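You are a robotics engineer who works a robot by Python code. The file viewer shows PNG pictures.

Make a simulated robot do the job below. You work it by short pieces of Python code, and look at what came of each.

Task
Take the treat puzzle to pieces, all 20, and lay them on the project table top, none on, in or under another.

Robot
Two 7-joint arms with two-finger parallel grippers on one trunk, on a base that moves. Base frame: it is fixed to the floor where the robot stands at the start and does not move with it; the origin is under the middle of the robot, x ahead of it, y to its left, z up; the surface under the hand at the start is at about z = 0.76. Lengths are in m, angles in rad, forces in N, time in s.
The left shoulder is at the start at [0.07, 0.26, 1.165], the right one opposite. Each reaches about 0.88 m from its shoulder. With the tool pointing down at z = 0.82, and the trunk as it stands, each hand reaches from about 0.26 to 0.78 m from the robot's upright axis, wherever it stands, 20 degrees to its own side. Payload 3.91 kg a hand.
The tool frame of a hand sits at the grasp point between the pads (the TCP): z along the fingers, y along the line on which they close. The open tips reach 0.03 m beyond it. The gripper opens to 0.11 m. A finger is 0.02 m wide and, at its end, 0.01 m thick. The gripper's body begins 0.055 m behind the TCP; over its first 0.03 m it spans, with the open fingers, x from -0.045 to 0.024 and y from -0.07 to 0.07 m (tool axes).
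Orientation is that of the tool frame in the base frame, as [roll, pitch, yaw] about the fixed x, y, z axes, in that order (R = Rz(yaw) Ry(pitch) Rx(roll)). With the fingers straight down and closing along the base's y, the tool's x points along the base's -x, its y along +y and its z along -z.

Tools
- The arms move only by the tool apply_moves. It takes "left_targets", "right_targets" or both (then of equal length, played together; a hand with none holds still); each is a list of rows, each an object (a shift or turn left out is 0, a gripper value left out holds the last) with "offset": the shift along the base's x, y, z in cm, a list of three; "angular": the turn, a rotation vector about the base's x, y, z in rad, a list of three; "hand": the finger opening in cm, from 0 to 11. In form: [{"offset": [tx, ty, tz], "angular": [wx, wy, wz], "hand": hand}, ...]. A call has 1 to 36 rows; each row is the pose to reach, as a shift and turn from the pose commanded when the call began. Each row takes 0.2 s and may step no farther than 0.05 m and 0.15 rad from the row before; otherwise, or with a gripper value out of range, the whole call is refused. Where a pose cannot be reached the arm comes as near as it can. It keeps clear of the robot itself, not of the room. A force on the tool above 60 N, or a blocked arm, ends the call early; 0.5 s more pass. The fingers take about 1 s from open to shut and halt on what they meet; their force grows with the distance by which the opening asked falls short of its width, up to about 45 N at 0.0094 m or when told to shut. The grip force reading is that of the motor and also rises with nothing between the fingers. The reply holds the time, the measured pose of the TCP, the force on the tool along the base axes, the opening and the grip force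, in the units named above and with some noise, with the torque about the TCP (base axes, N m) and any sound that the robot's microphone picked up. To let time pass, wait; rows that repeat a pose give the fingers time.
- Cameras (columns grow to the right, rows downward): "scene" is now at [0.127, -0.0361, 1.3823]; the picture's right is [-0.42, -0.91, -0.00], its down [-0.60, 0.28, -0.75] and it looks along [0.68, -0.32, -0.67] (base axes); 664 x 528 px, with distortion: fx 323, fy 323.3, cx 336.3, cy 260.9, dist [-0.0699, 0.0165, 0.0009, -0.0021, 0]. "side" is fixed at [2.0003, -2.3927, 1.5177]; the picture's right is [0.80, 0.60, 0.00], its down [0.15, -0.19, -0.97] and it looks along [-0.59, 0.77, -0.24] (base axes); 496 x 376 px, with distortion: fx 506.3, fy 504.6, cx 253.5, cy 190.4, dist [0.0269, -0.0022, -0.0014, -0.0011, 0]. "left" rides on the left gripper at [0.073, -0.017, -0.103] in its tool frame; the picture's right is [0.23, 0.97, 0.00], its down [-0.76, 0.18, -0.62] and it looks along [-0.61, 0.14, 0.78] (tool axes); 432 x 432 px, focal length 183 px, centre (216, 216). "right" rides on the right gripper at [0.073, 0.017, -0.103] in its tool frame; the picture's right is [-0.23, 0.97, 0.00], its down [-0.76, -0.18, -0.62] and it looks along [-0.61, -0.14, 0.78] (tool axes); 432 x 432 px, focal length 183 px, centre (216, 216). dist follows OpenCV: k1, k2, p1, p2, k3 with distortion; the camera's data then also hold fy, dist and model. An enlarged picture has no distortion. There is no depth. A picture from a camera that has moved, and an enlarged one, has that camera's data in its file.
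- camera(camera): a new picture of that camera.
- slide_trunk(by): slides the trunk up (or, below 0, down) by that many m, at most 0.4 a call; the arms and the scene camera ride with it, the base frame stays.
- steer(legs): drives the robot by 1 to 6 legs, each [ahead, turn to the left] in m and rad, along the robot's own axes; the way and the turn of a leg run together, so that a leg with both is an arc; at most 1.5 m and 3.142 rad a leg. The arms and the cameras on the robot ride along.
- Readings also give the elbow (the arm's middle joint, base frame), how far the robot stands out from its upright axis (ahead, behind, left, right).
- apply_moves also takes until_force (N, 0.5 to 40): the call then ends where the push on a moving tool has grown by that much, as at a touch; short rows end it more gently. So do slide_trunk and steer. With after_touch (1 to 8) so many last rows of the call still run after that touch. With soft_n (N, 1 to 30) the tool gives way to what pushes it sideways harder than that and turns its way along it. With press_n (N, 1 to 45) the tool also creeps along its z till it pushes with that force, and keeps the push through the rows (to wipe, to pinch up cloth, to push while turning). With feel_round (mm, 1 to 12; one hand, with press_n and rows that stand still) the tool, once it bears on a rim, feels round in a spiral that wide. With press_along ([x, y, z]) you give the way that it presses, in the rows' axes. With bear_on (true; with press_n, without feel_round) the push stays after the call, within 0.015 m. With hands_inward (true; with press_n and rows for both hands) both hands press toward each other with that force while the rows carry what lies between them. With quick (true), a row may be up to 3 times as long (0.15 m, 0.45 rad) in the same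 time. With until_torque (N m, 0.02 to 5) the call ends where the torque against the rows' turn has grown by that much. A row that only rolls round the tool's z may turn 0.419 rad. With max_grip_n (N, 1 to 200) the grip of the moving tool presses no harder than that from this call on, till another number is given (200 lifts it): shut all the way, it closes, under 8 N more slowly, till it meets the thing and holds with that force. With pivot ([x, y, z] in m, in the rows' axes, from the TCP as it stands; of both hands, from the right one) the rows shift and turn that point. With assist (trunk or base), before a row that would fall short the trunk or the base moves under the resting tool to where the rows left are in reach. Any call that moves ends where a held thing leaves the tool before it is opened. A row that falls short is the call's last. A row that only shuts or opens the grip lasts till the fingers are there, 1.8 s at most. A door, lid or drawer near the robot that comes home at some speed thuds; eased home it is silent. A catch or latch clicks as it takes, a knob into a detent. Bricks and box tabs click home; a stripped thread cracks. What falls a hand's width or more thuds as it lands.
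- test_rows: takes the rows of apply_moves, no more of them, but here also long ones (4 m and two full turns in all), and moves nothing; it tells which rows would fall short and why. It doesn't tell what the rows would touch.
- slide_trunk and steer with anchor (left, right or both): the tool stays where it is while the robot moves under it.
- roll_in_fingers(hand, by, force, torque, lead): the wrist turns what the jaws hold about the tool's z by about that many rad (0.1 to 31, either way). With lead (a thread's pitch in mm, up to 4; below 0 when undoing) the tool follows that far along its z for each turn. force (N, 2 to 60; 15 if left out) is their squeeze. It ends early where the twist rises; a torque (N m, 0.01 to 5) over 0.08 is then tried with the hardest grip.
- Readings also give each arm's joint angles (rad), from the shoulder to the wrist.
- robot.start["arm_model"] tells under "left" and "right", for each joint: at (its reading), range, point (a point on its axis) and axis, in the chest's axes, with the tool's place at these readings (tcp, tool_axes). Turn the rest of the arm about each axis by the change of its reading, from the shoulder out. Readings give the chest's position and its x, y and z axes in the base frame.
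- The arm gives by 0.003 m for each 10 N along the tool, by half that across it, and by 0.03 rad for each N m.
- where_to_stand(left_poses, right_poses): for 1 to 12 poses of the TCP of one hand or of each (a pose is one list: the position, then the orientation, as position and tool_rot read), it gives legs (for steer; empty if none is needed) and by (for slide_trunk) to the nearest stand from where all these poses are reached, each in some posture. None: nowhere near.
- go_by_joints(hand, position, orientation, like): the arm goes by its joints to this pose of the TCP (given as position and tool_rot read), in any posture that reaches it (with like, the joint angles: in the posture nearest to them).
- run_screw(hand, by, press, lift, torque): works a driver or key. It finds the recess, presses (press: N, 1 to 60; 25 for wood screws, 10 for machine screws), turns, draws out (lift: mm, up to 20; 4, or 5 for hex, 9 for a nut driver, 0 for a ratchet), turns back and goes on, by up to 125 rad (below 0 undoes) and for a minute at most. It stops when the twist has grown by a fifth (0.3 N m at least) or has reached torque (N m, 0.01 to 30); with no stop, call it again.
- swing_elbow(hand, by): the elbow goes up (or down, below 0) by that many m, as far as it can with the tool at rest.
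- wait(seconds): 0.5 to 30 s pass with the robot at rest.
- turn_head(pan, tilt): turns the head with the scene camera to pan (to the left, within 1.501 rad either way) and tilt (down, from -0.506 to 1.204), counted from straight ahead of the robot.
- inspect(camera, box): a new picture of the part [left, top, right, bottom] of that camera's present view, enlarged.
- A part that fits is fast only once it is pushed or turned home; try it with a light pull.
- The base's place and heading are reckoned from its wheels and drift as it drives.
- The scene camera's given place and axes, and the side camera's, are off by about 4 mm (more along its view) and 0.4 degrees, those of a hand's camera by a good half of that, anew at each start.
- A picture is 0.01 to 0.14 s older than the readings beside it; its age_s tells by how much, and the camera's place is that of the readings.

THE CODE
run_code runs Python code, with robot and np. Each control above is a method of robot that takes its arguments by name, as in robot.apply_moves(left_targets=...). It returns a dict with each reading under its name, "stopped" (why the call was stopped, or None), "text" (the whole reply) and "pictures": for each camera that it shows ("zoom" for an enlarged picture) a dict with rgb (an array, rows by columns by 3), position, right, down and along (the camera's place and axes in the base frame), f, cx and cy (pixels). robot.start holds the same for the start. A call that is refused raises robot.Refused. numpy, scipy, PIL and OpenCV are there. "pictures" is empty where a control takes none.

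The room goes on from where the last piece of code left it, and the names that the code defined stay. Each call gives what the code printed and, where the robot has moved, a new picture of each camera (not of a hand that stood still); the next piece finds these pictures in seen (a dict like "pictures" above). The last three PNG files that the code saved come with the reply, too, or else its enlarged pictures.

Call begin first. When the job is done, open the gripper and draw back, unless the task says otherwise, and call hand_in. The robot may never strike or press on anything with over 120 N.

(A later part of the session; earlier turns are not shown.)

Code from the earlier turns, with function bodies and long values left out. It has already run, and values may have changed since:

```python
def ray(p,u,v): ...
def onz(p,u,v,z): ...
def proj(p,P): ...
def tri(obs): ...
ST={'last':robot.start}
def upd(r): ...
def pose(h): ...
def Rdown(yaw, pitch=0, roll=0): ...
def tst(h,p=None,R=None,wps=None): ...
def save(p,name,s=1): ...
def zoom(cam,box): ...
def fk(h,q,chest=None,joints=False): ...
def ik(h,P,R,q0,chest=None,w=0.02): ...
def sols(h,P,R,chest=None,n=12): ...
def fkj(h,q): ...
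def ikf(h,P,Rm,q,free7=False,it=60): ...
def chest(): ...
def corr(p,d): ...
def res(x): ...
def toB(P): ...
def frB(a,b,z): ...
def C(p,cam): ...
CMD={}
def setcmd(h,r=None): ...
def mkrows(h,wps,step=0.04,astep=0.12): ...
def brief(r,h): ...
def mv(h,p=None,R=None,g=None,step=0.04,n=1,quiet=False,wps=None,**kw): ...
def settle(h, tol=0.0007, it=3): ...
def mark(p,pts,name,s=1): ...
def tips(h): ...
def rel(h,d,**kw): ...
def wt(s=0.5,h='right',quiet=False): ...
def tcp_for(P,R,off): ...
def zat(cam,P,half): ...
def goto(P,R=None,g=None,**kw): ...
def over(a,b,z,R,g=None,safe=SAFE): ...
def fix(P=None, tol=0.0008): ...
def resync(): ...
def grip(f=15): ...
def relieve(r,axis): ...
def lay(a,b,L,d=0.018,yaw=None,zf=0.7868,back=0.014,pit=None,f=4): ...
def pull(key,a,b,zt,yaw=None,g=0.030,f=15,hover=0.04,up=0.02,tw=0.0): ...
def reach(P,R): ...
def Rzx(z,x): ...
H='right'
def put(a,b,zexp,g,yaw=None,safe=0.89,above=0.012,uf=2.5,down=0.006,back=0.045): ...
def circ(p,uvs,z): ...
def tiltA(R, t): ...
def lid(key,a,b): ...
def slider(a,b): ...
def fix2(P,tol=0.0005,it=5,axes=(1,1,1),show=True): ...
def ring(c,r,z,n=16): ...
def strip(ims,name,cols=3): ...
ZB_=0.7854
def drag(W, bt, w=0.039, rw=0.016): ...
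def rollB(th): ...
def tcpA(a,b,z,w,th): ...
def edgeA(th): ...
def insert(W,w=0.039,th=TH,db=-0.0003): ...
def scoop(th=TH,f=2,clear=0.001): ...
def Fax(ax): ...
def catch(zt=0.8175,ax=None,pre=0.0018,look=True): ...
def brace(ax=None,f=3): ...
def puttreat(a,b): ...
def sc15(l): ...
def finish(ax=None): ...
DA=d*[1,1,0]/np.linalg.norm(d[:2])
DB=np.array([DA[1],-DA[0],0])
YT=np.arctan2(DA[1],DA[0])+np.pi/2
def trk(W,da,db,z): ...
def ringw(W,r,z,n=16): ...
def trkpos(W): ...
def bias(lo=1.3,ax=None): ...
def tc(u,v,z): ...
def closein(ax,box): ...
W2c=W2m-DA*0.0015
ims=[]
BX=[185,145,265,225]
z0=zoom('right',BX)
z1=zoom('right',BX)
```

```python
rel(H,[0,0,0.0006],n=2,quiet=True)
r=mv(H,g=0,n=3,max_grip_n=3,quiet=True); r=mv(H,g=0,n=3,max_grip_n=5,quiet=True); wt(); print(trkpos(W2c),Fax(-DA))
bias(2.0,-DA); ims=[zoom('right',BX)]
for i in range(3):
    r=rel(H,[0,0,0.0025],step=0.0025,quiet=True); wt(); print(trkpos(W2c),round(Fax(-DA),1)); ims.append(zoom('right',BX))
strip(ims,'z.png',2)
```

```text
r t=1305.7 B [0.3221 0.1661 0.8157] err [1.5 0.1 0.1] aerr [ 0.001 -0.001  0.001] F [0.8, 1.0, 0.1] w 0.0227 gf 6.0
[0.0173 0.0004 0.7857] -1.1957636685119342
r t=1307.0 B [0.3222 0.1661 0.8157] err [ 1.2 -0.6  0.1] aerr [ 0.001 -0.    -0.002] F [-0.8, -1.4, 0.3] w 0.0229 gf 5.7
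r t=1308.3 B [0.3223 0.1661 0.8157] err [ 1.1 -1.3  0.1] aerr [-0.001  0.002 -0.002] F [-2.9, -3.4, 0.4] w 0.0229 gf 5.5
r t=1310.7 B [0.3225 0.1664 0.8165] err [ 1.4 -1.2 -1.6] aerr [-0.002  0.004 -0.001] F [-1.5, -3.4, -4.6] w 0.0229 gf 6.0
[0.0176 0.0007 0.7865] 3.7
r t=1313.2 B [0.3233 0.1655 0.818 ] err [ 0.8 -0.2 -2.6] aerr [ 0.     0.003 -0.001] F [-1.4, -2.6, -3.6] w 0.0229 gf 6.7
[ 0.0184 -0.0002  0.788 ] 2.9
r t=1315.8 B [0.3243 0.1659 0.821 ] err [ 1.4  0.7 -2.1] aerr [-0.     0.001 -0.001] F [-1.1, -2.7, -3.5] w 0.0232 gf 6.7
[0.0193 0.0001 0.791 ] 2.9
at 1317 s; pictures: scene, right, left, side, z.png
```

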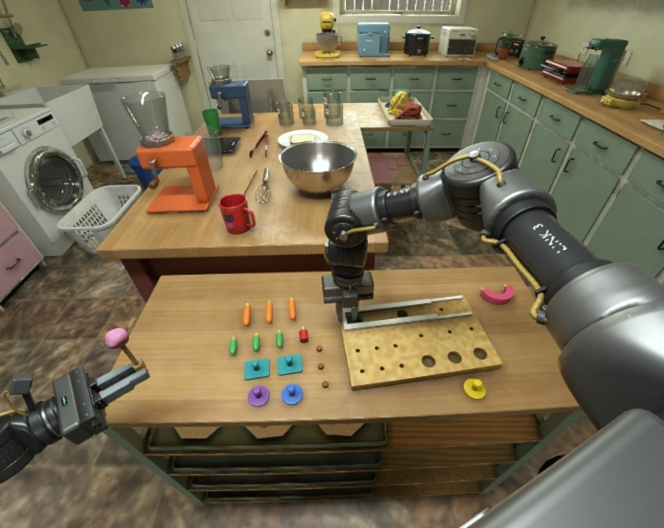

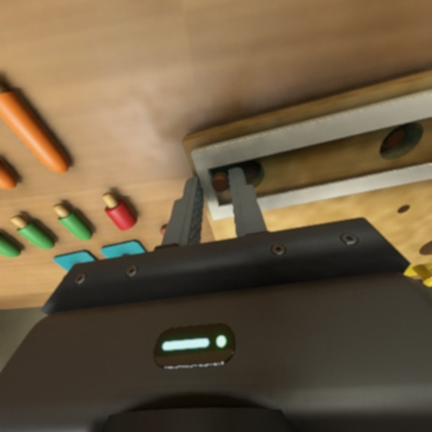

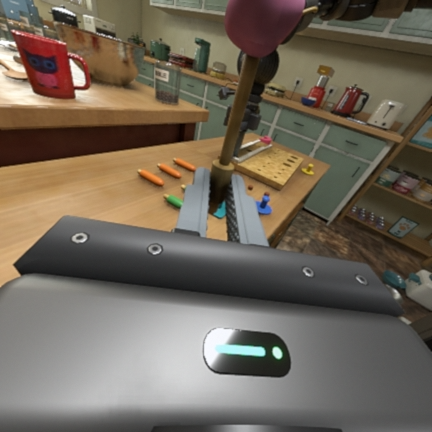

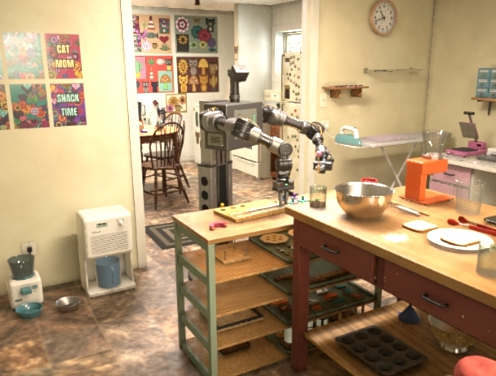

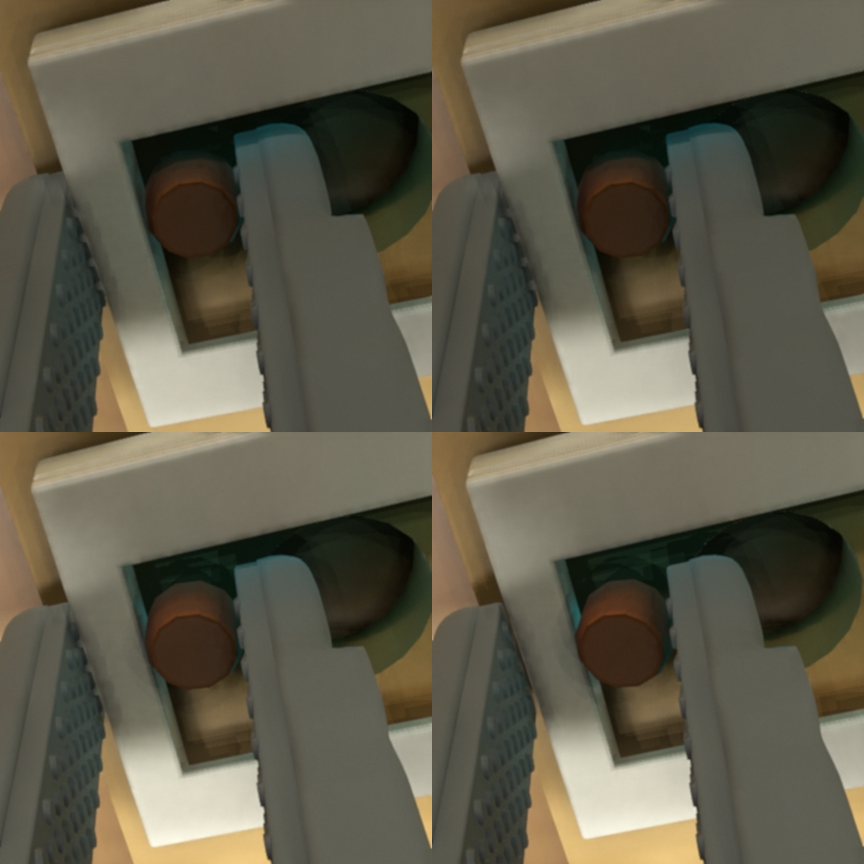

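```python
ims=[]
for i in range(4):
    r=rel(H,[0,0,0.001],n=2,quiet=True); r=wt(); print(trkpos(W2c),round(Fax(-DA),1),CMD[H][0][2]); ims.append(zoom('right',BX))
    if r['right_grip_width']<0.02: break
strip(ims,'z.png',2)
```

```text
r t=1320.5 B [0.3227 0.1667 0.8244] err [ 1.7 -1.1  0.3] aerr [-0.003 -0.003 -0.002] F [-1.0, -3.8, -0.1] w 0.0229 gf 5.9
[0.0178 0.0009 0.7944] 3.9 0.8240999999999998
r t=1324.4 B [0.3223 0.1649 0.8254] err [-0.1 -1.   0.3] aerr [-0.006 -0.004 -0.002] F [-1.7, -6.2, 1.8] w 0.0156 gf 3.3
[ 0.021  -0.0008  0.7954] 6.4 0.8250999999999998
at 1325 s; pictures: scene, right, side, z.png
```

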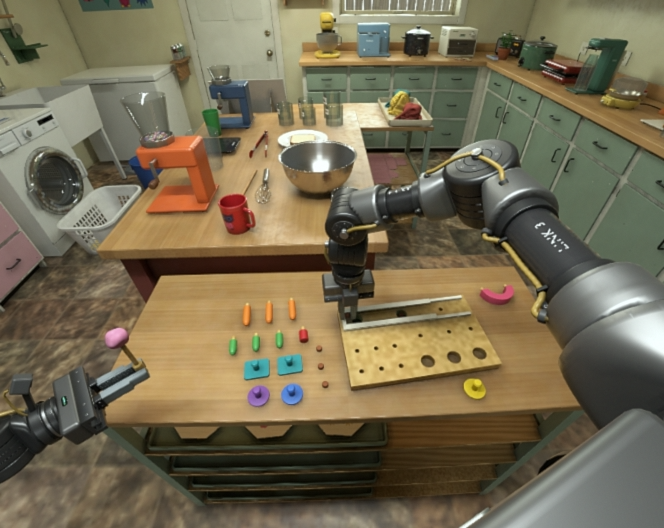

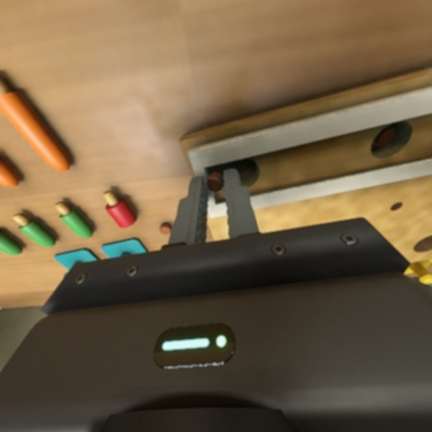

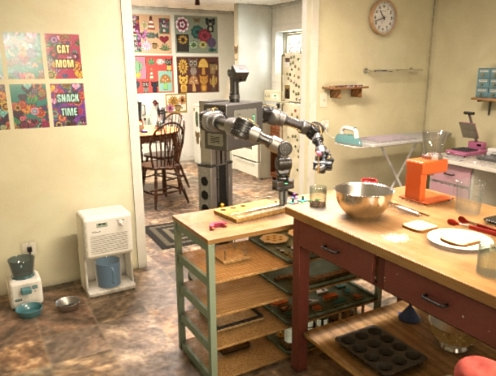

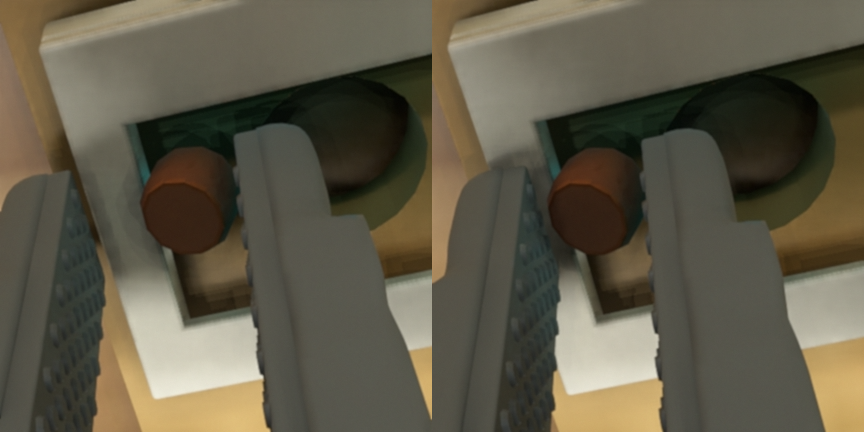

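```python
ims=[]
for i in range(3):
    w=ST['last']['right_grip_width']; gf=ST['last']['right_grasp_force']; F=Fax(-DA)
    if gf>abs(F)/2+2.5: break
    r=mv(H,g=0,n=3,max_grip_n=7+i,quiet=True); wt(); print(trkpos(W2c),round(Fax(-DA),1)); ims.append(zoom('right',BX))
strip(ims,'z.png',2)
```

```text
r t=1328.5 B [0.3225 0.1648 0.8262] err [-0.1 -0.8  1.1] aerr [-0.007  0.002 -0.005] F [-2.2, -7.2, 1.8] w 0.0146 gf 4.8
[ 0.0217 -0.0009  0.7962] 7.5
r t=1329.7 B [0.3225 0.1649 0.8263] err [-0.  -0.8  1.2] aerr [-0.007  0.002 -0.005] F [-2.6, -7.6, 3.2] w 0.0146 gf 4.8
[ 0.0218 -0.0008  0.7963] 8.0
r t=1330.9 B [0.3226 0.1648 0.8263] err [-0.1 -0.7  1.2] aerr [-0.011 -0.002 -0.006] F [-1.4, -6.9, 2.8] w 0.0143 gf 7.8
[ 0.022  -0.0009  0.7963] 7.0
at 1331 s; pictures: scene, side, z.png
```

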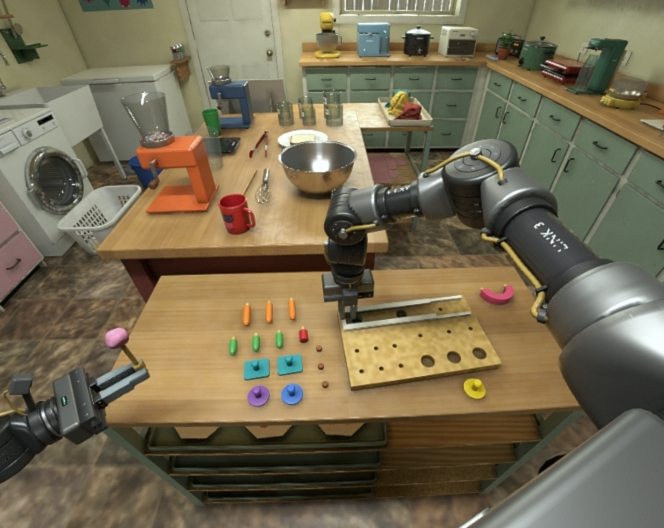

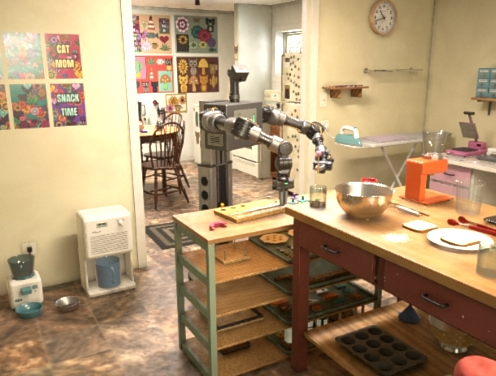

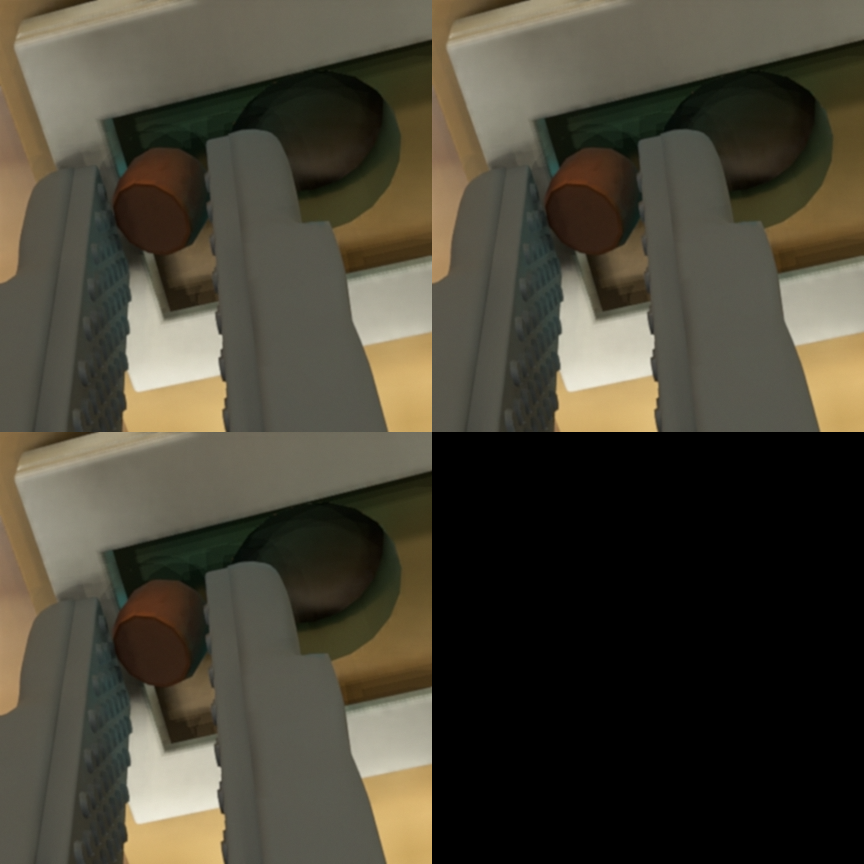

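```python
ims=[]
r=rel(H,-DA*0.002+[0,0,0.0007],n=4,quiet=True); wt(); ims.append(zoom('right',BX))
if ST['last']['right_grip_width']>0.008:
    r=rel(H,-DA*0.0005+[0,0,0.008],step=0.002,quiet=True); wt(); ims.append(zoom('right',BX))
strip(ims,'z.png',2)
```

```text
r t=1332.4 B [0.3216 0.1654 0.8273] err [0.8 0.2 1.5] aerr [-0.002 -0.001 -0.005] F [-2.1, -2.9, 1.7] w 0.0143 gf 8.0
r t=1334.4 B [0.3222 0.165  0.8343] err [0.7 1.3 0.5] aerr [-0.    -0.003 -0.006] F [0.1, 0.3, -0.5] w 0.0144 gf 7.9
at 1334 s; pictures: scene, right, left, side, z.png
```

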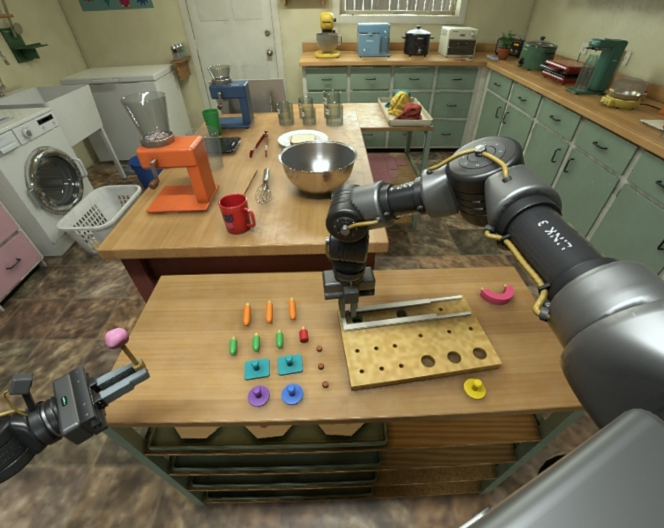

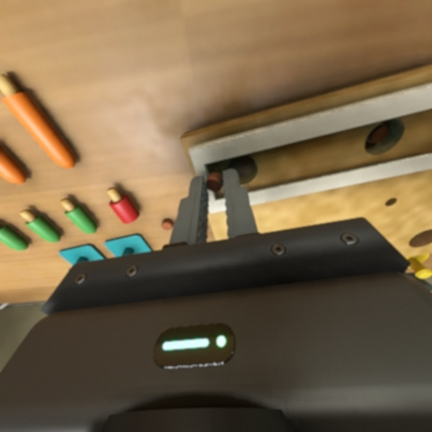

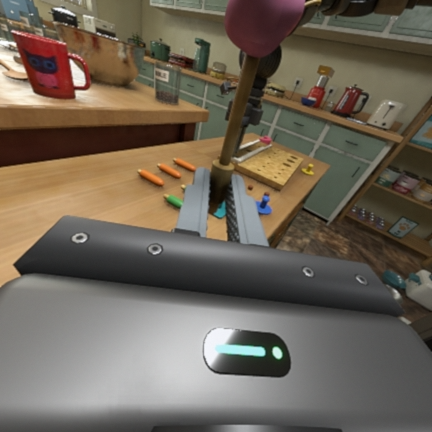

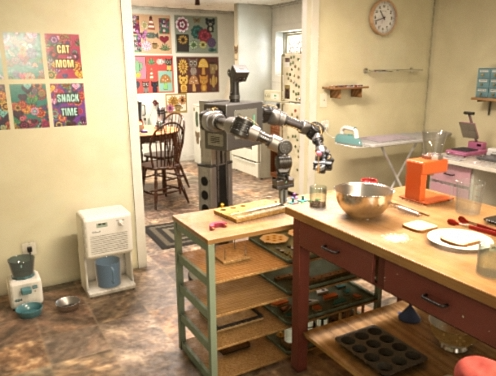

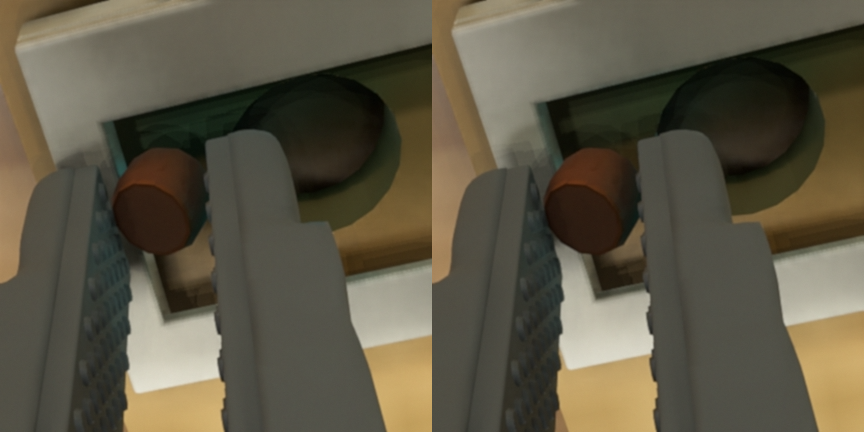

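```python
print(tst(H,wps=[dict(p=frB(0.395,0.19,0.845)),dict(p=frB(0.395,0.19,0.79))]))
```

```text
every row is in reach
None
at 1334 s; pictures: scene, side
```

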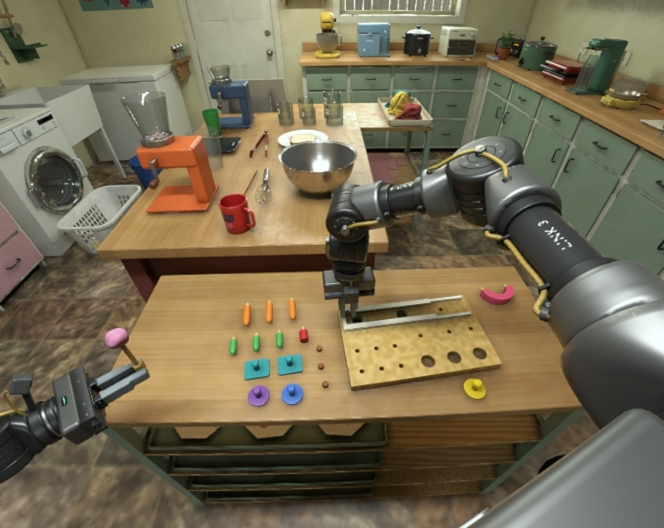

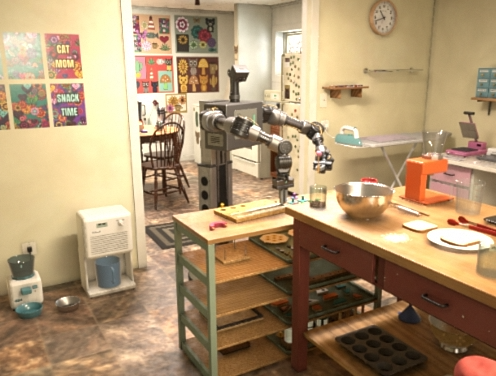

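```python
z=puttreat(0.397,0.195); save(z['rgb'],'z.png')
```

```text
r t=1337.6 B [0.3986 0.1976 0.8044] err [ 2.9  0.9 -0.6] aerr [-0.    -0.003 -0.006] F [0.3, -0.6, 1.0] w 0.0144 gf 7.8
r t=1341.4 B [0.3975 0.1978 0.795 ] err [ 2.8 -0.3  0. ] aerr [-0.    -0.003 -0.006] F [-0.6, -0.7, 2.1] w 0.0144 gf 7.7
   >> stopped in row 16 (right hand): the force on the tool changed by as much as was asked; the commanded pose now lies on the row's line, as far along as the tool got
r t=1341.9 B [0.3969 0.1976 0.7951] err [ 2.4 -0.8  0.1] aerr [-0.    -0.003 -0.006] F [0.4, 0.1, 1.0] w 0.0144 gf 8.1
at 1346 s; pictures: scene, right, left, side, z.png
```

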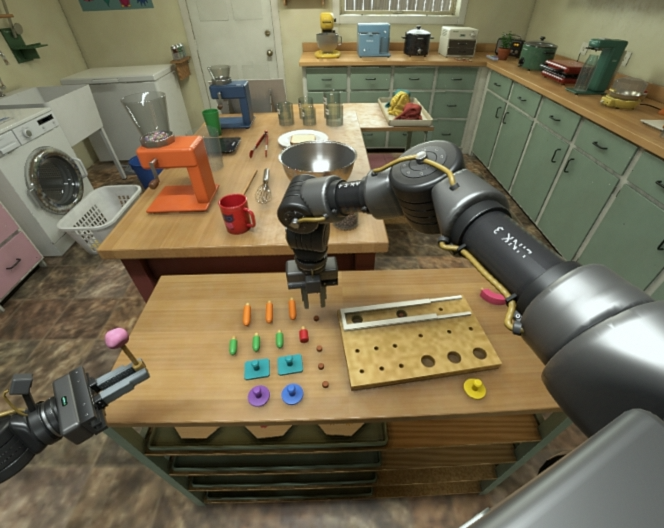

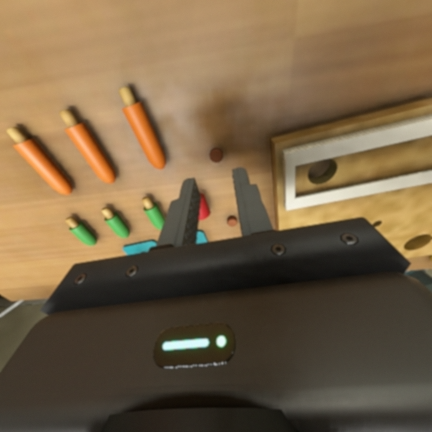

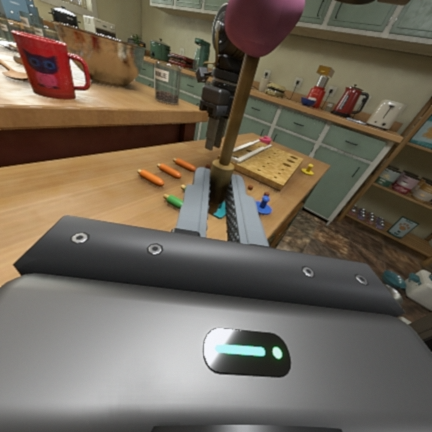

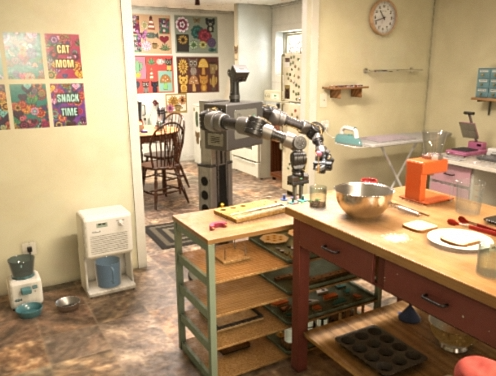

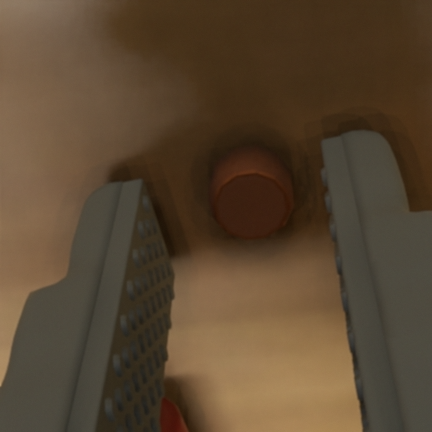

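```python
mv(H,wps=[dict(p=frB(0.397,0.19,0.87),step=0.02),dict(p=frB(0.30+0.012,0.1646-0.04,0.87),step=0.03,g=0.06),dict(p=frB(0.30+0.012,0.1646-0.04,0.86))],quiet=True); wt(1.0)
zA=zat('right',frB(0.30,0.1646,ZB_),50)
mv(H,frB(0.186+0.012,0.159-0.04,0.86),step=0.03,quiet=True); wt(1.0)
zB=zat('right',frB(0.186,0.159,ZB_),50)
save(zA['rgb'],'a.png'); save(zB['rgb'],'b.png')
```

```text
r t=1349.2 B [0.311  0.1254 0.8602] err [ 0.5 -1.2  0.2] aerr [-0.001 -0.001 -0.006] F [-0.8, 0.3, -0.9] w 0.0603 gf 0.2
r t=1351.5 B [0.1981 0.1209 0.8615] err [ 1.9 -0.4  1.5] aerr [-0.001 -0.001 -0.006] F [0.2, -0.4, 0.6] w 0.0603 gf 0.0
at 1352 s; pictures: scene, right, left, side, a.png, b.png
```

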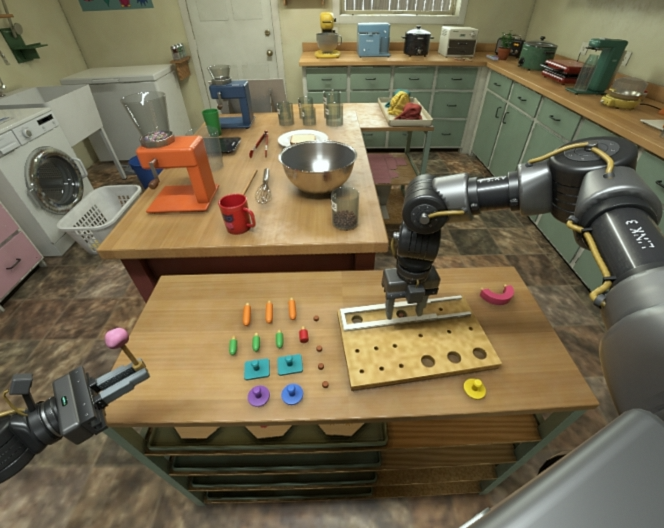

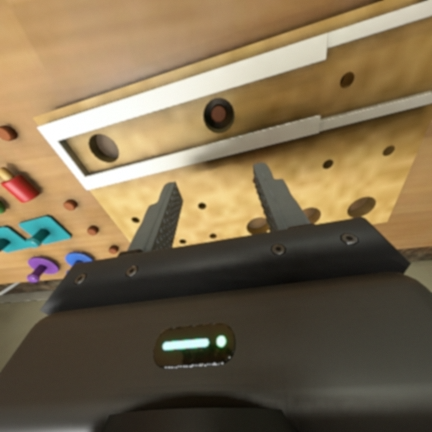

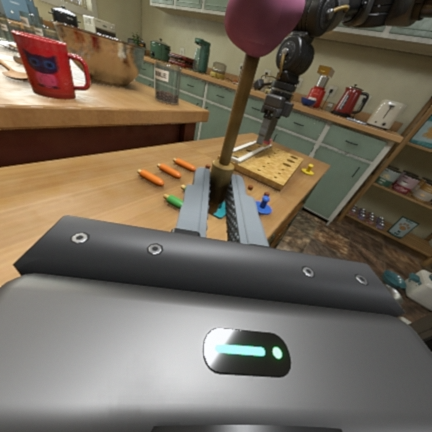

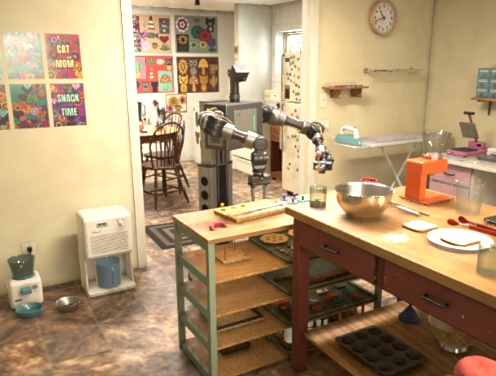

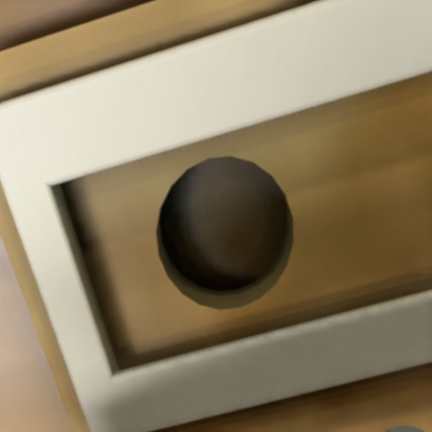

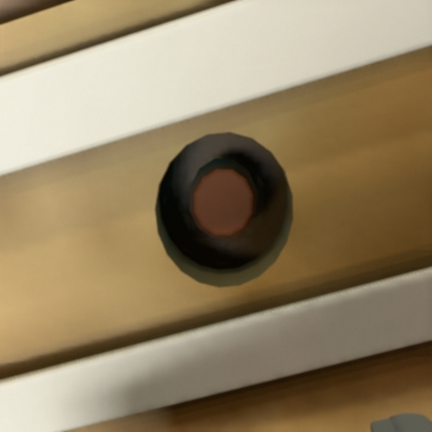

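```python
c2,d2=circ(zA,[(156,232),(293,228),(224,156),(225,309),(176,176),(272,175),(176,287),(274,285)],ZB_)
c1,d1=circ(zB,[(155,210),(293,208),(222,132),(225,287),(175,153),(272,153),(176,265),(273,264)],ZB_)
ct,dt=circ(zB,[(191,202),(254,202),(222,168),(222,236)],0.7795)
print(c2,d2,c1,d1,ct,dt)
W2m=frB(*c2,0); W1m=frB(*c1,0); print(np.linalg.norm(W2m-W1m),(W2m-W1m)/np.linalg.norm(W2m-W1m),DA)
# rail direction
for z_,pts in((zA,[(52,184),(430,72)]),(zB,[(2,176),(430,46)]),(zB,[(2,379),(430,267)])):
    a_,b_=[onz(z_,u,v,0.796) for u,v in pts]; d=(a_-b_)/np.linalg.norm(a_-b_); print(d,toB(a_),toB(b_))
print((frB(*ct,0)-W1m)@DA,(frB(*ct,0)-W1m)@DB)
```

```text
[0.2992 0.1603] 0.02804956625904363 [0.1845 0.1593] 0.02798678042045962 [0.1845 0.1602] 0.012785389805138794
0.11470681697274172 [0.2726 0.9621 0.    ] [0.3038 0.9527 0.    ]
[0.2902 0.957  0.    ] [0.3274 0.1792 0.796 ] [0.2585 0.1773 0.796 ]
[0.2864 0.9581 0.    ] [0.2223 0.1782 0.796 ] [0.1438 0.1763 0.796 ]
[0.288  0.9576 0.    ] [0.2384 0.1433 0.796 ] [0.1473 0.141  0.796 ]
-3.0748572557052636e-05 0.0009327858200641084
at 1352 s; pictures: none, as the robot has not moved
```

```python
old=np.arctan2(DA[1],DA[0]); DA=np.array([0.286,np.sqrt(1-0.286**2),0]); DB=np.array([DA[1],-DA[0],0]); YT=YT+np.arctan2(DA[1],DA[0])-old
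W1c=W1m-0.0015*DA; W2c=W1c+0.1143*DA
print(YT,toB(W2c),c2)
w=0.108
P=trk(W1c,0.001+w/2,0.0,0.84)
mv(H,wps=[dict(p=[P[0],P[1],0.86],R=Rdown(YT),g=w,n=4),dict(p=P,step=0.01)],quiet=True); wt(); 
P[2]=0.829; mv(H,P,step=0.004,quiet=True); fix2(P); print(trkpos(W1c))
za=zoom('right',[265,115,345,195]); zb=zoom('right',[100,145,180,225]); strip([zb,za],'z.png',2)
```

```text
2.8515427965003766 [0.2973 0.1619 0.    ] [0.2992 0.1603]
r t=1353.7 B [0.2397 0.1613 0.8402] err [1.2 1.4 0.2] aerr [-0.     0.001 -0.004] F [0.5, -0.5, 0.4] w 0.1086 gf 0.1
r t=1360.0 B [0.2387 0.1604 0.8283] err [1.6 0.9 0.4] aerr [-0.     0.001 -0.004] F [0.8, 0.5, -0.1] w 0.1086 gf 0.0
[ 0.0014 -0.0002  0.7983]
at 1360 s; pictures: scene, right, side, z.png
```

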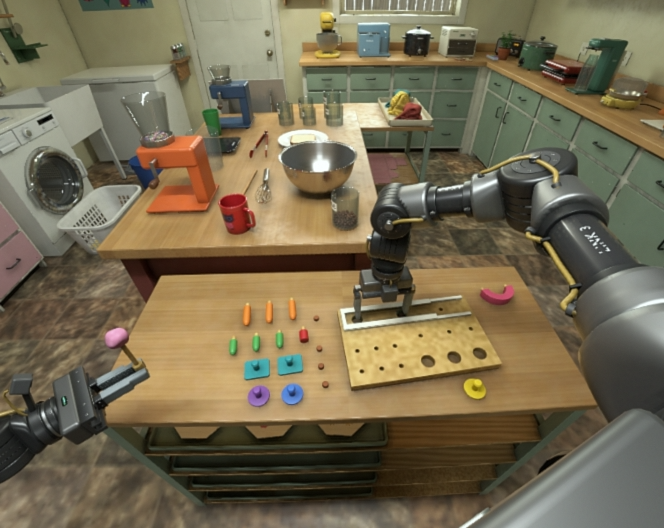

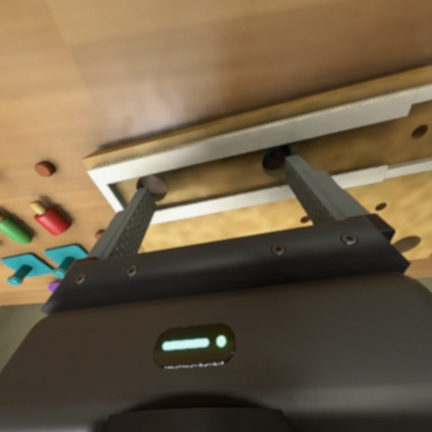

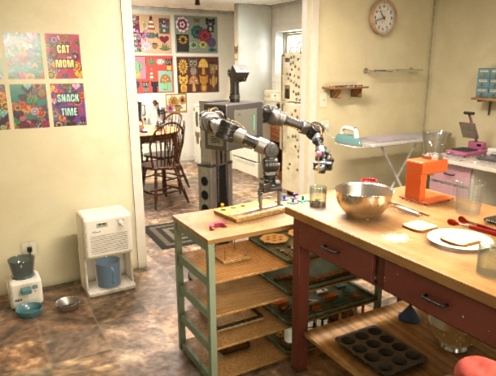

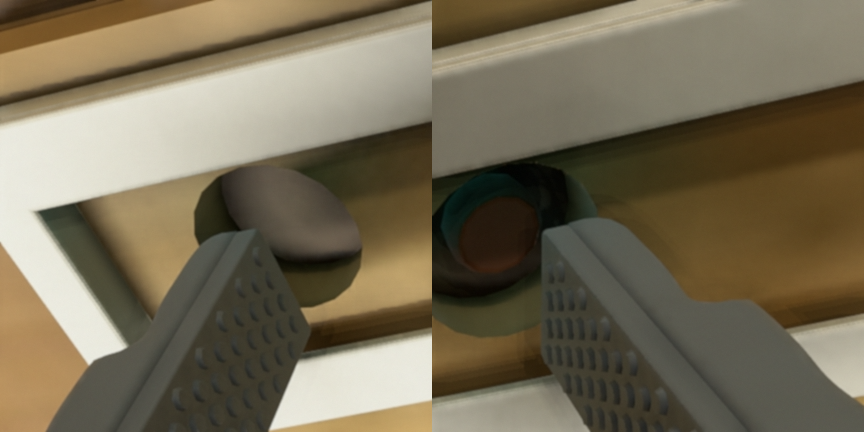

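```python
zac=C(za,'right'); zbc=C(zb,'right'); zt=pose(H)[0][2]-0.03
def loc(P,W): d=P-W; return np.round([d@DA,d@DB],4)
cb,db_=circ(zbc,[(194,220),(240,166),(300,180),(360,245),(350,285),(310,306)],ZB_); print('s2',loc(frB(*cb,0),W2c),db_)
ca,da_=circ(zac,[(90,162),(145,178),(166,215),(100,327),(50,336),(5,318)],ZB_); print('s1',loc(frB(*ca,0),W1c),da_)
print('A',[loc(onz(zac,u,v,zt),W1c) for u,v in[(110,230),(110,355)]])
print('B',[loc(onz(zbc,u,v,zt),W2c) for u,v in[(256,230),(311,330)]])
```

```text
s2 [ 0.0031 -0.0003] 0.02763618171986087
s1 [ 0.002  -0.0003] 0.028035859871245117
A [array([0.0006, 0.0084]), array([ 0.0005, -0.0116])]
B [array([-0.0013,  0.0086]), array([-0.0016, -0.011 ])]
at 1360 s; pictures: none, as the robot has not moved
```

```python
BA=[235,110,315,190]; BB=[100,145,180,225]
rel(H,DA*0.0008+DB*0.0008+[0,0,-0.010],step=0.003,quiet=True); wt(); print(trkpos(W1c))
z0=zoom('right',BA); z0b=zoom('right',BB)
r=rel(H,[0,0,-0.0105],step=0.0006,until_force=1.5,quiet=True); wt(); print(trkpos(W1c))
z1=zoom('right',BA); z1b=zoom('right',BB); strip([z0b,z0,z1b,z1],'z.png',2)
```

```text
r t=1361.7 B [0.2392 0.161  0.8185] err [1.3 0.7 0.6] aerr [-0.     0.001 -0.004] F [0.1, -0.3, 0.2] w 0.1086 gf 0.1
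[0.0019 0.0004 0.7885]
r t=1365.8 B [0.2383 0.1623 0.8095] err [ 2.3 -0.5  0. ] aerr [-0.     0.001 -0.004] F [0.4, -0.6, 0.5] w 0.1086 gf 0.1
   >> stopped in row 18 (right hand): the force on the tool changed by as much as was asked; the commanded pose now lies on the row's line, as far along as the tool got
r t=1366.3 B [0.2384 0.1622 0.8095] err [ 2.3 -0.4  0. ] aerr [-0.     0.001 -0.004] F [0.9, 0.3, 0.0] w 0.1086 gf 0.1
[0.0011 0.0017 0.7795]
at 1366 s; pictures: scene, right, side, z.png
```

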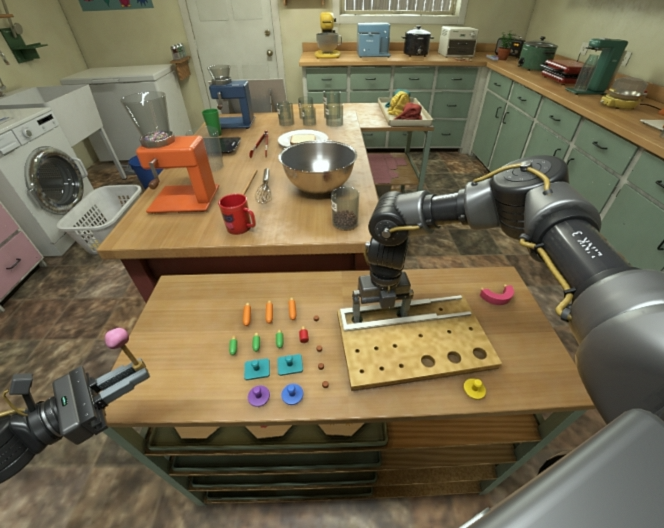

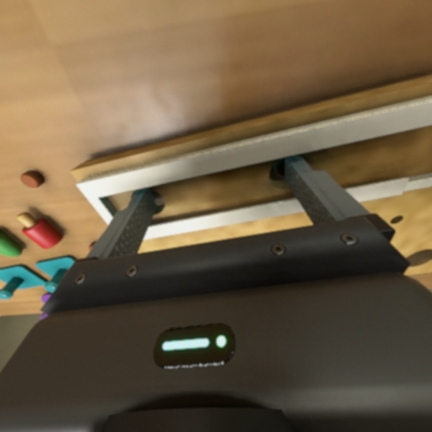

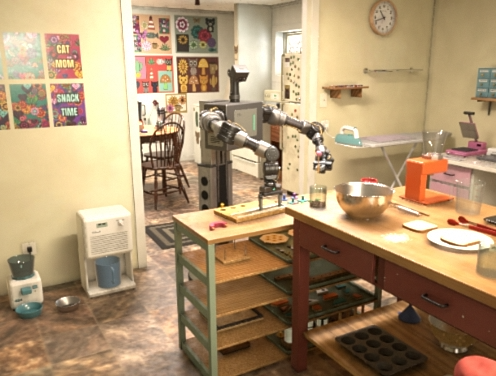

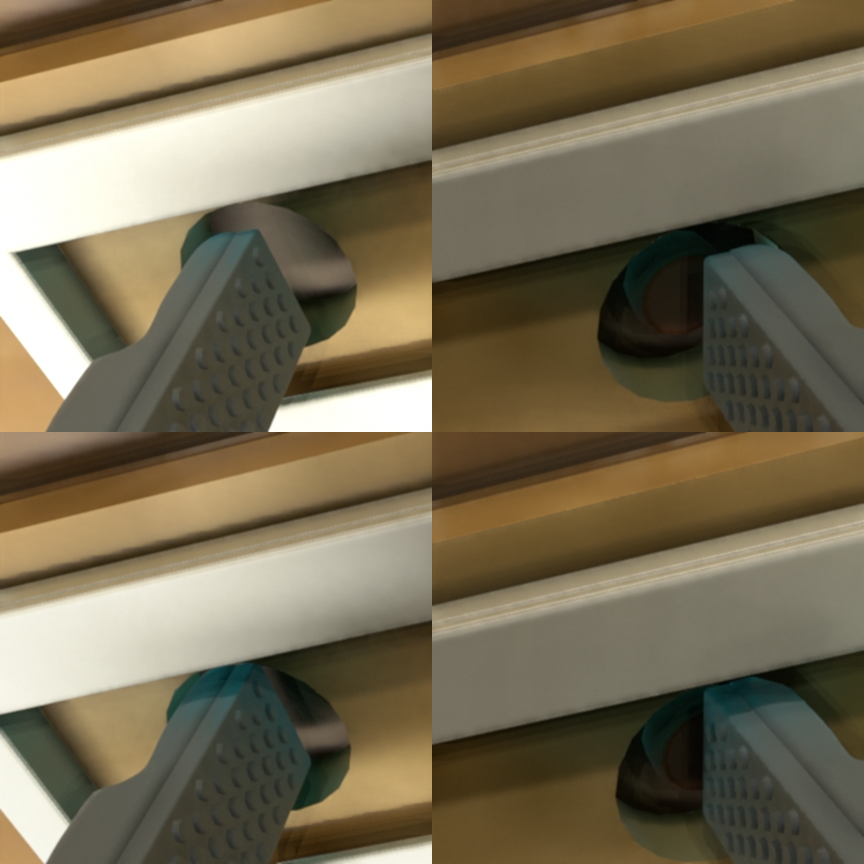

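```python
r=rel(H,[0,0,-0.0007],n=3)
if r['right_force'][2]<1.0: r=rel(H,[0,0,-0.0004],n=3)
r=rel(H,DA*0.0035,step=0.001); 
r=mv(H,g=0.1012,n=4,max_grip_n=10); wt(); print(trkpos(W1c))
z1=zoom('right',BA); z1b=zoom('right',BB)
rel(H,[0,0,0.003],n=3,quiet=True); mv(H,g=0.1095,n=4,quiet=True); rel(H,-DA*0.0035,step=0.002,quiet=True); wt(); print(trkpos(W1c))
z2=zoom('right',BA); z2b=zoom('right',BB); strip([z1b,z1,z2b,z2],'z.png',2)
```

```text
r t=1367.0 B [0.2385 0.1616 0.8099] err [ 1.7 -0.2  1.1] aerr [-0.001  0.001 -0.004] F [-0.2, -0.2, 0.5] w 0.1086 gf 0.2
r t=1367.9 B [0.2391 0.1617 0.8096] err [2.  0.4 1.2] aerr [-0.006  0.004 -0.005] F [0.4, 0.2, 3.1] w 0.1086 gf 0.1
r t=1369.0 B [0.2409 0.1615 0.8094] err [ 1.2 -1.2  1. ] aerr [-0.004  0.003 -0.003] F [-0.8, 0.1, 0.4] w 0.1087 gf 0.0
r t=1370.8 B [0.2412 0.1616 0.8094] err [ 1.4 -1.   1. ] aerr [-0.006 -0.003 -0.004] F [0.2, 0.5, 2.8] w 0.1022 gf 0.4
r t=1371.3 B [0.2413 0.1615 0.8096] err [ 1.4 -0.8  1.2] aerr [-0.004 -0.005 -0.003] F [-0.4, 0.2, 3.8] w 0.1055 gf 0.1
[0.0056 0.0009 0.7796]
r t=1375.2 B [0.2392 0.1618 0.8116] err [2.1 0.5 0.2] aerr [-0.004 -0.004 -0.003] F [0.2, -0.8, -0.2] w 0.1093 gf 0.3
[0.0016 0.0013 0.7816]
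at 1375 s; pictures: scene, side, z.png
```

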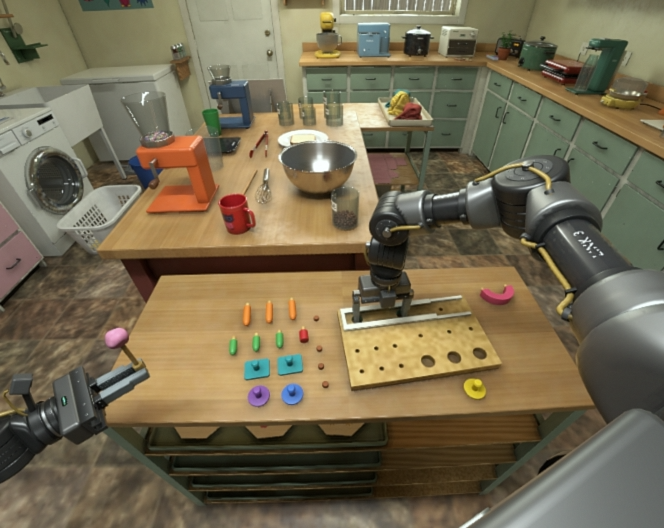

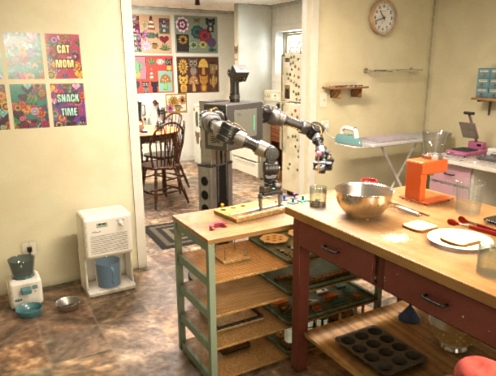

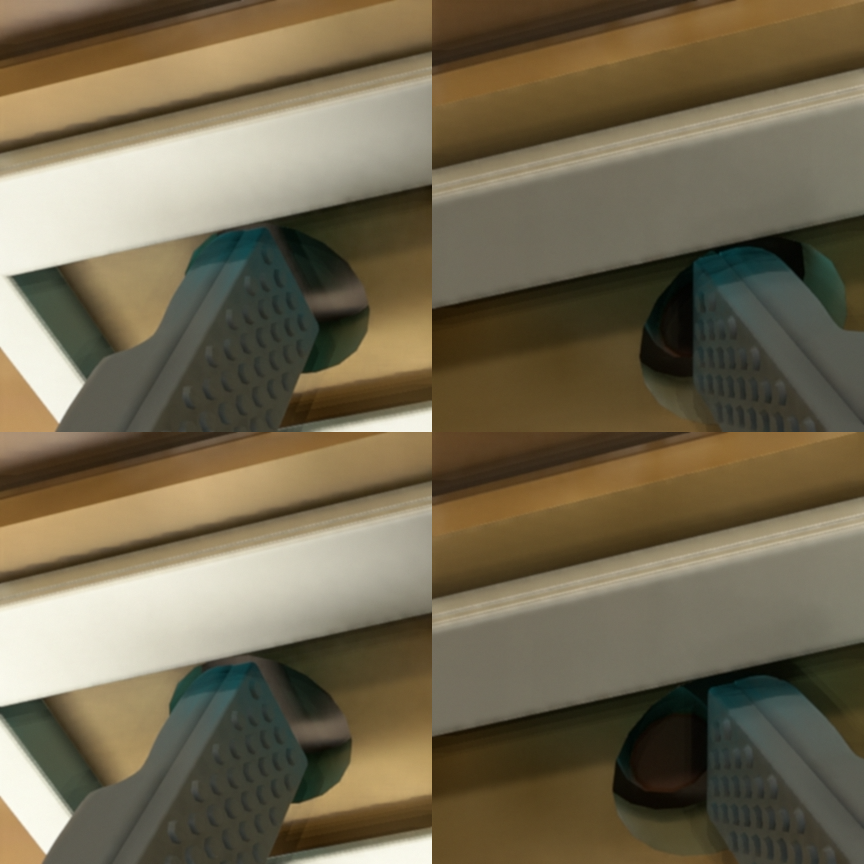

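```python
z=zoom('right',[255,135,315,195]); save(z['rgb'],'z.png'); zc=C(z,'right')
z2c=C(z2,'right')
ca,da_=circ(z2c,[(182,355),(190,310),(215,275),(250,252),(215,415),(255,424),(190,390)],ZB_); print('s1',loc(frB(*ca,0),W1c),da_)
ct,dt=circ(z2c,[(195,330),(210,295),(245,280),(215,357),(250,357),(272,335)],0.7795); print('t',loc(frB(*ct,0),W1c),dt)
```

```text
s1 [ 0.0008 -0.0005] 0.028551962169239192
t [0.0054 0.0002] 0.012451843482882773
at 1375 s; pictures: z.png
```

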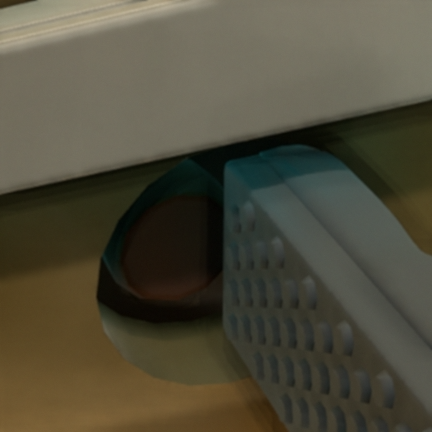

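```python
mv(H,g=0.1035,n=4,quiet=True); wt(1.5); print(trkpos(W1c))
r=rel(H,[0,0,-0.0035],step=0.0005,until_force=1.5,quiet=True); wt(); print(trkpos(W1c))
r=rel(H,[0,0,-0.0008],n=3)
if r['right_force'][2]<1.0: r=rel(H,[0,0,-0.0004],n=3)
r=rel(H,DA*0.0048,step=0.001); wt(); print(trkpos(W1c))
z1=zoom('right',BA); z1b=zoom('right',BB)
rel(H,[0,0,0.003],n=3,quiet=True); rel(H,-DA*0.003,step=0.002,quiet=True);  mv(H,g=0.11,n=4,quiet=True); rel(H,-DA*0.003,step=0.002,quiet=True); wt(); print(trkpos(W1c))
z2=zoom('right',BA); z2b=zoom('right',BB); strip([z1b,z1,z2b,z2],'z.png',2)
```

```text
r t=1377.9 B [0.2394 0.1622 0.8122] err [2.5 0.6 0.8] aerr [-0.004 -0.004 -0.003] F [-0.4, 0.4, -0.6] w 0.1036 gf 0.1
[0.0047 0.0016 0.7822]
r t=1379.6 B [0.239  0.1603 0.8105] err [0.6 0.7 0. ] aerr [-0.005 -0.004 -0.003] F [-0.2, 0.8, 0.3] w 0.1038 gf 0.0
   >> stopped in row 6 (right hand): the force on the tool changed by as much as was asked; the commanded pose now lies on the row's line, as far along as the tool got
r t=1380.1 B [0.239  0.1603 0.8105] err [0.6 0.7 0. ] aerr [-0.005 -0.004 -0.003] F [-0.6, 0.5, 0.7] w 0.1038 gf 0.1
[ 0.0041 -0.0002  0.7805]
r t=1380.9 B [0.239  0.1603 0.8104] err [0.6 0.7 0.7] aerr [-0.005 -0.004 -0.004] F [-0.3, -0.9, 2.1] w 0.1036 gf 0.2
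r t=1382.2 B [0.2422 0.1598 0.809 ] err [-0.4 -0.7 -0.7] aerr [-0.011  0.001 -0.003] F [-0.2, -1.6, 3.1] w 0.1039 gf 1.1
r t=1382.8 B [0.243  0.1607 0.8097] err [ 0.6 -0.2  0. ] aerr [-0.011  0.001 -0.003] F [-1.9, -3.2, 4.0] w 0.1039 gf 0.7
[0.008  0.     0.7797]
r t=1387.1 B [0.2377 0.1595 0.811 ] err [-0.2  0.7 -1.7] aerr [-0.004  0.    -0.003] F [0.0, 0.7, -0.1] w 0.1096 gf 0.0
[-0.0002 -0.001   0.781 ]
at 1387 s; pictures: scene, side, z.png
```

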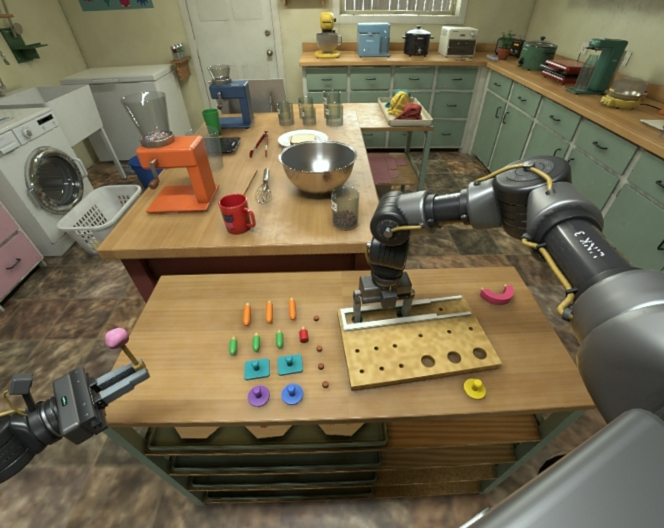

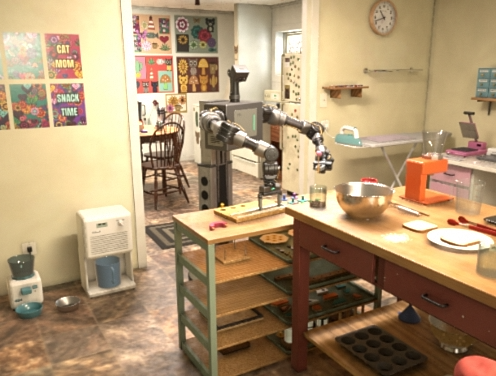

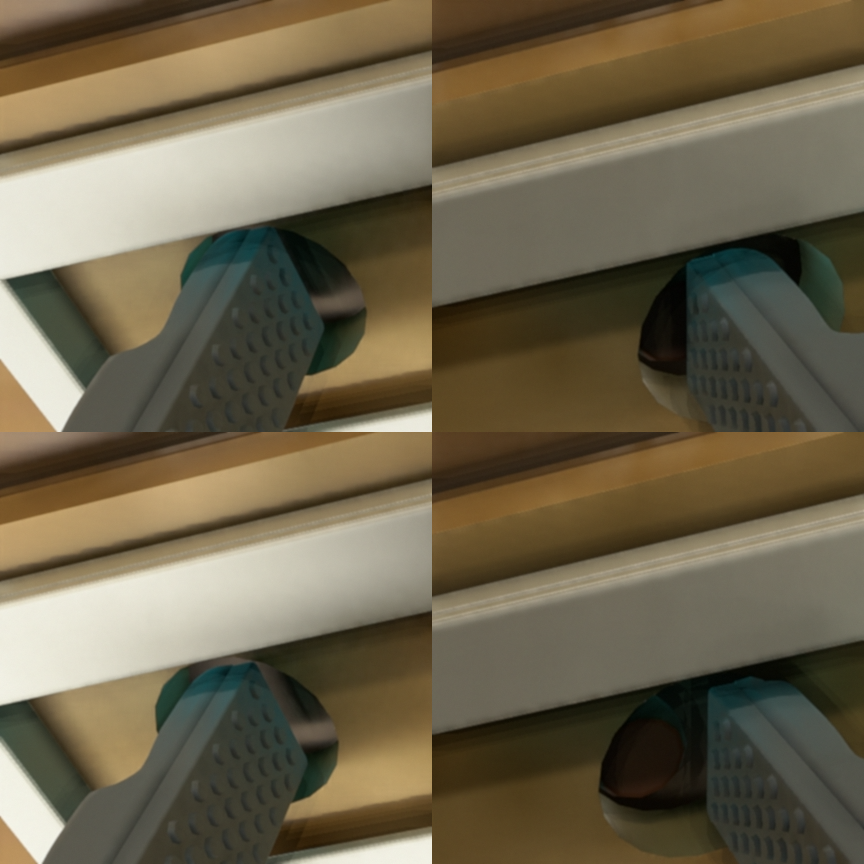

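```python
rel(H,DA*0.0004+DB*0.0003,n=2,quiet=True)
r=rel(H,[0,0,-0.014],step=0.0007,until_force=2.2,quiet=True); wt(); print(trkpos(W1c))
z1=zoom('right',BA); z1b=zoom('right',BB); strip([z1b,z1],'z.png',2)
```

```text
r t=1392.1 B [0.2384 0.162  0.8002] err [2.  0.4 0. ] aerr [-0.004  0.    -0.003] F [0.3, -0.4, 0.3] w 0.1096 gf 0.0
   >> stopped in row 19 (right hand): the force on the tool changed by as much as was asked; the commanded pose now lies on the row's line, as far along as the tool got
r t=1392.6 B [0.2384 0.162  0.8002] err [2.  0.4 0. ] aerr [-0.004  0.    -0.003] F [0.3, 0.0, 0.5] w 0.1096 gf 0.1
[0.0006 0.0015 0.7702]
at 1393 s; pictures: scene, right, side, z.png
```

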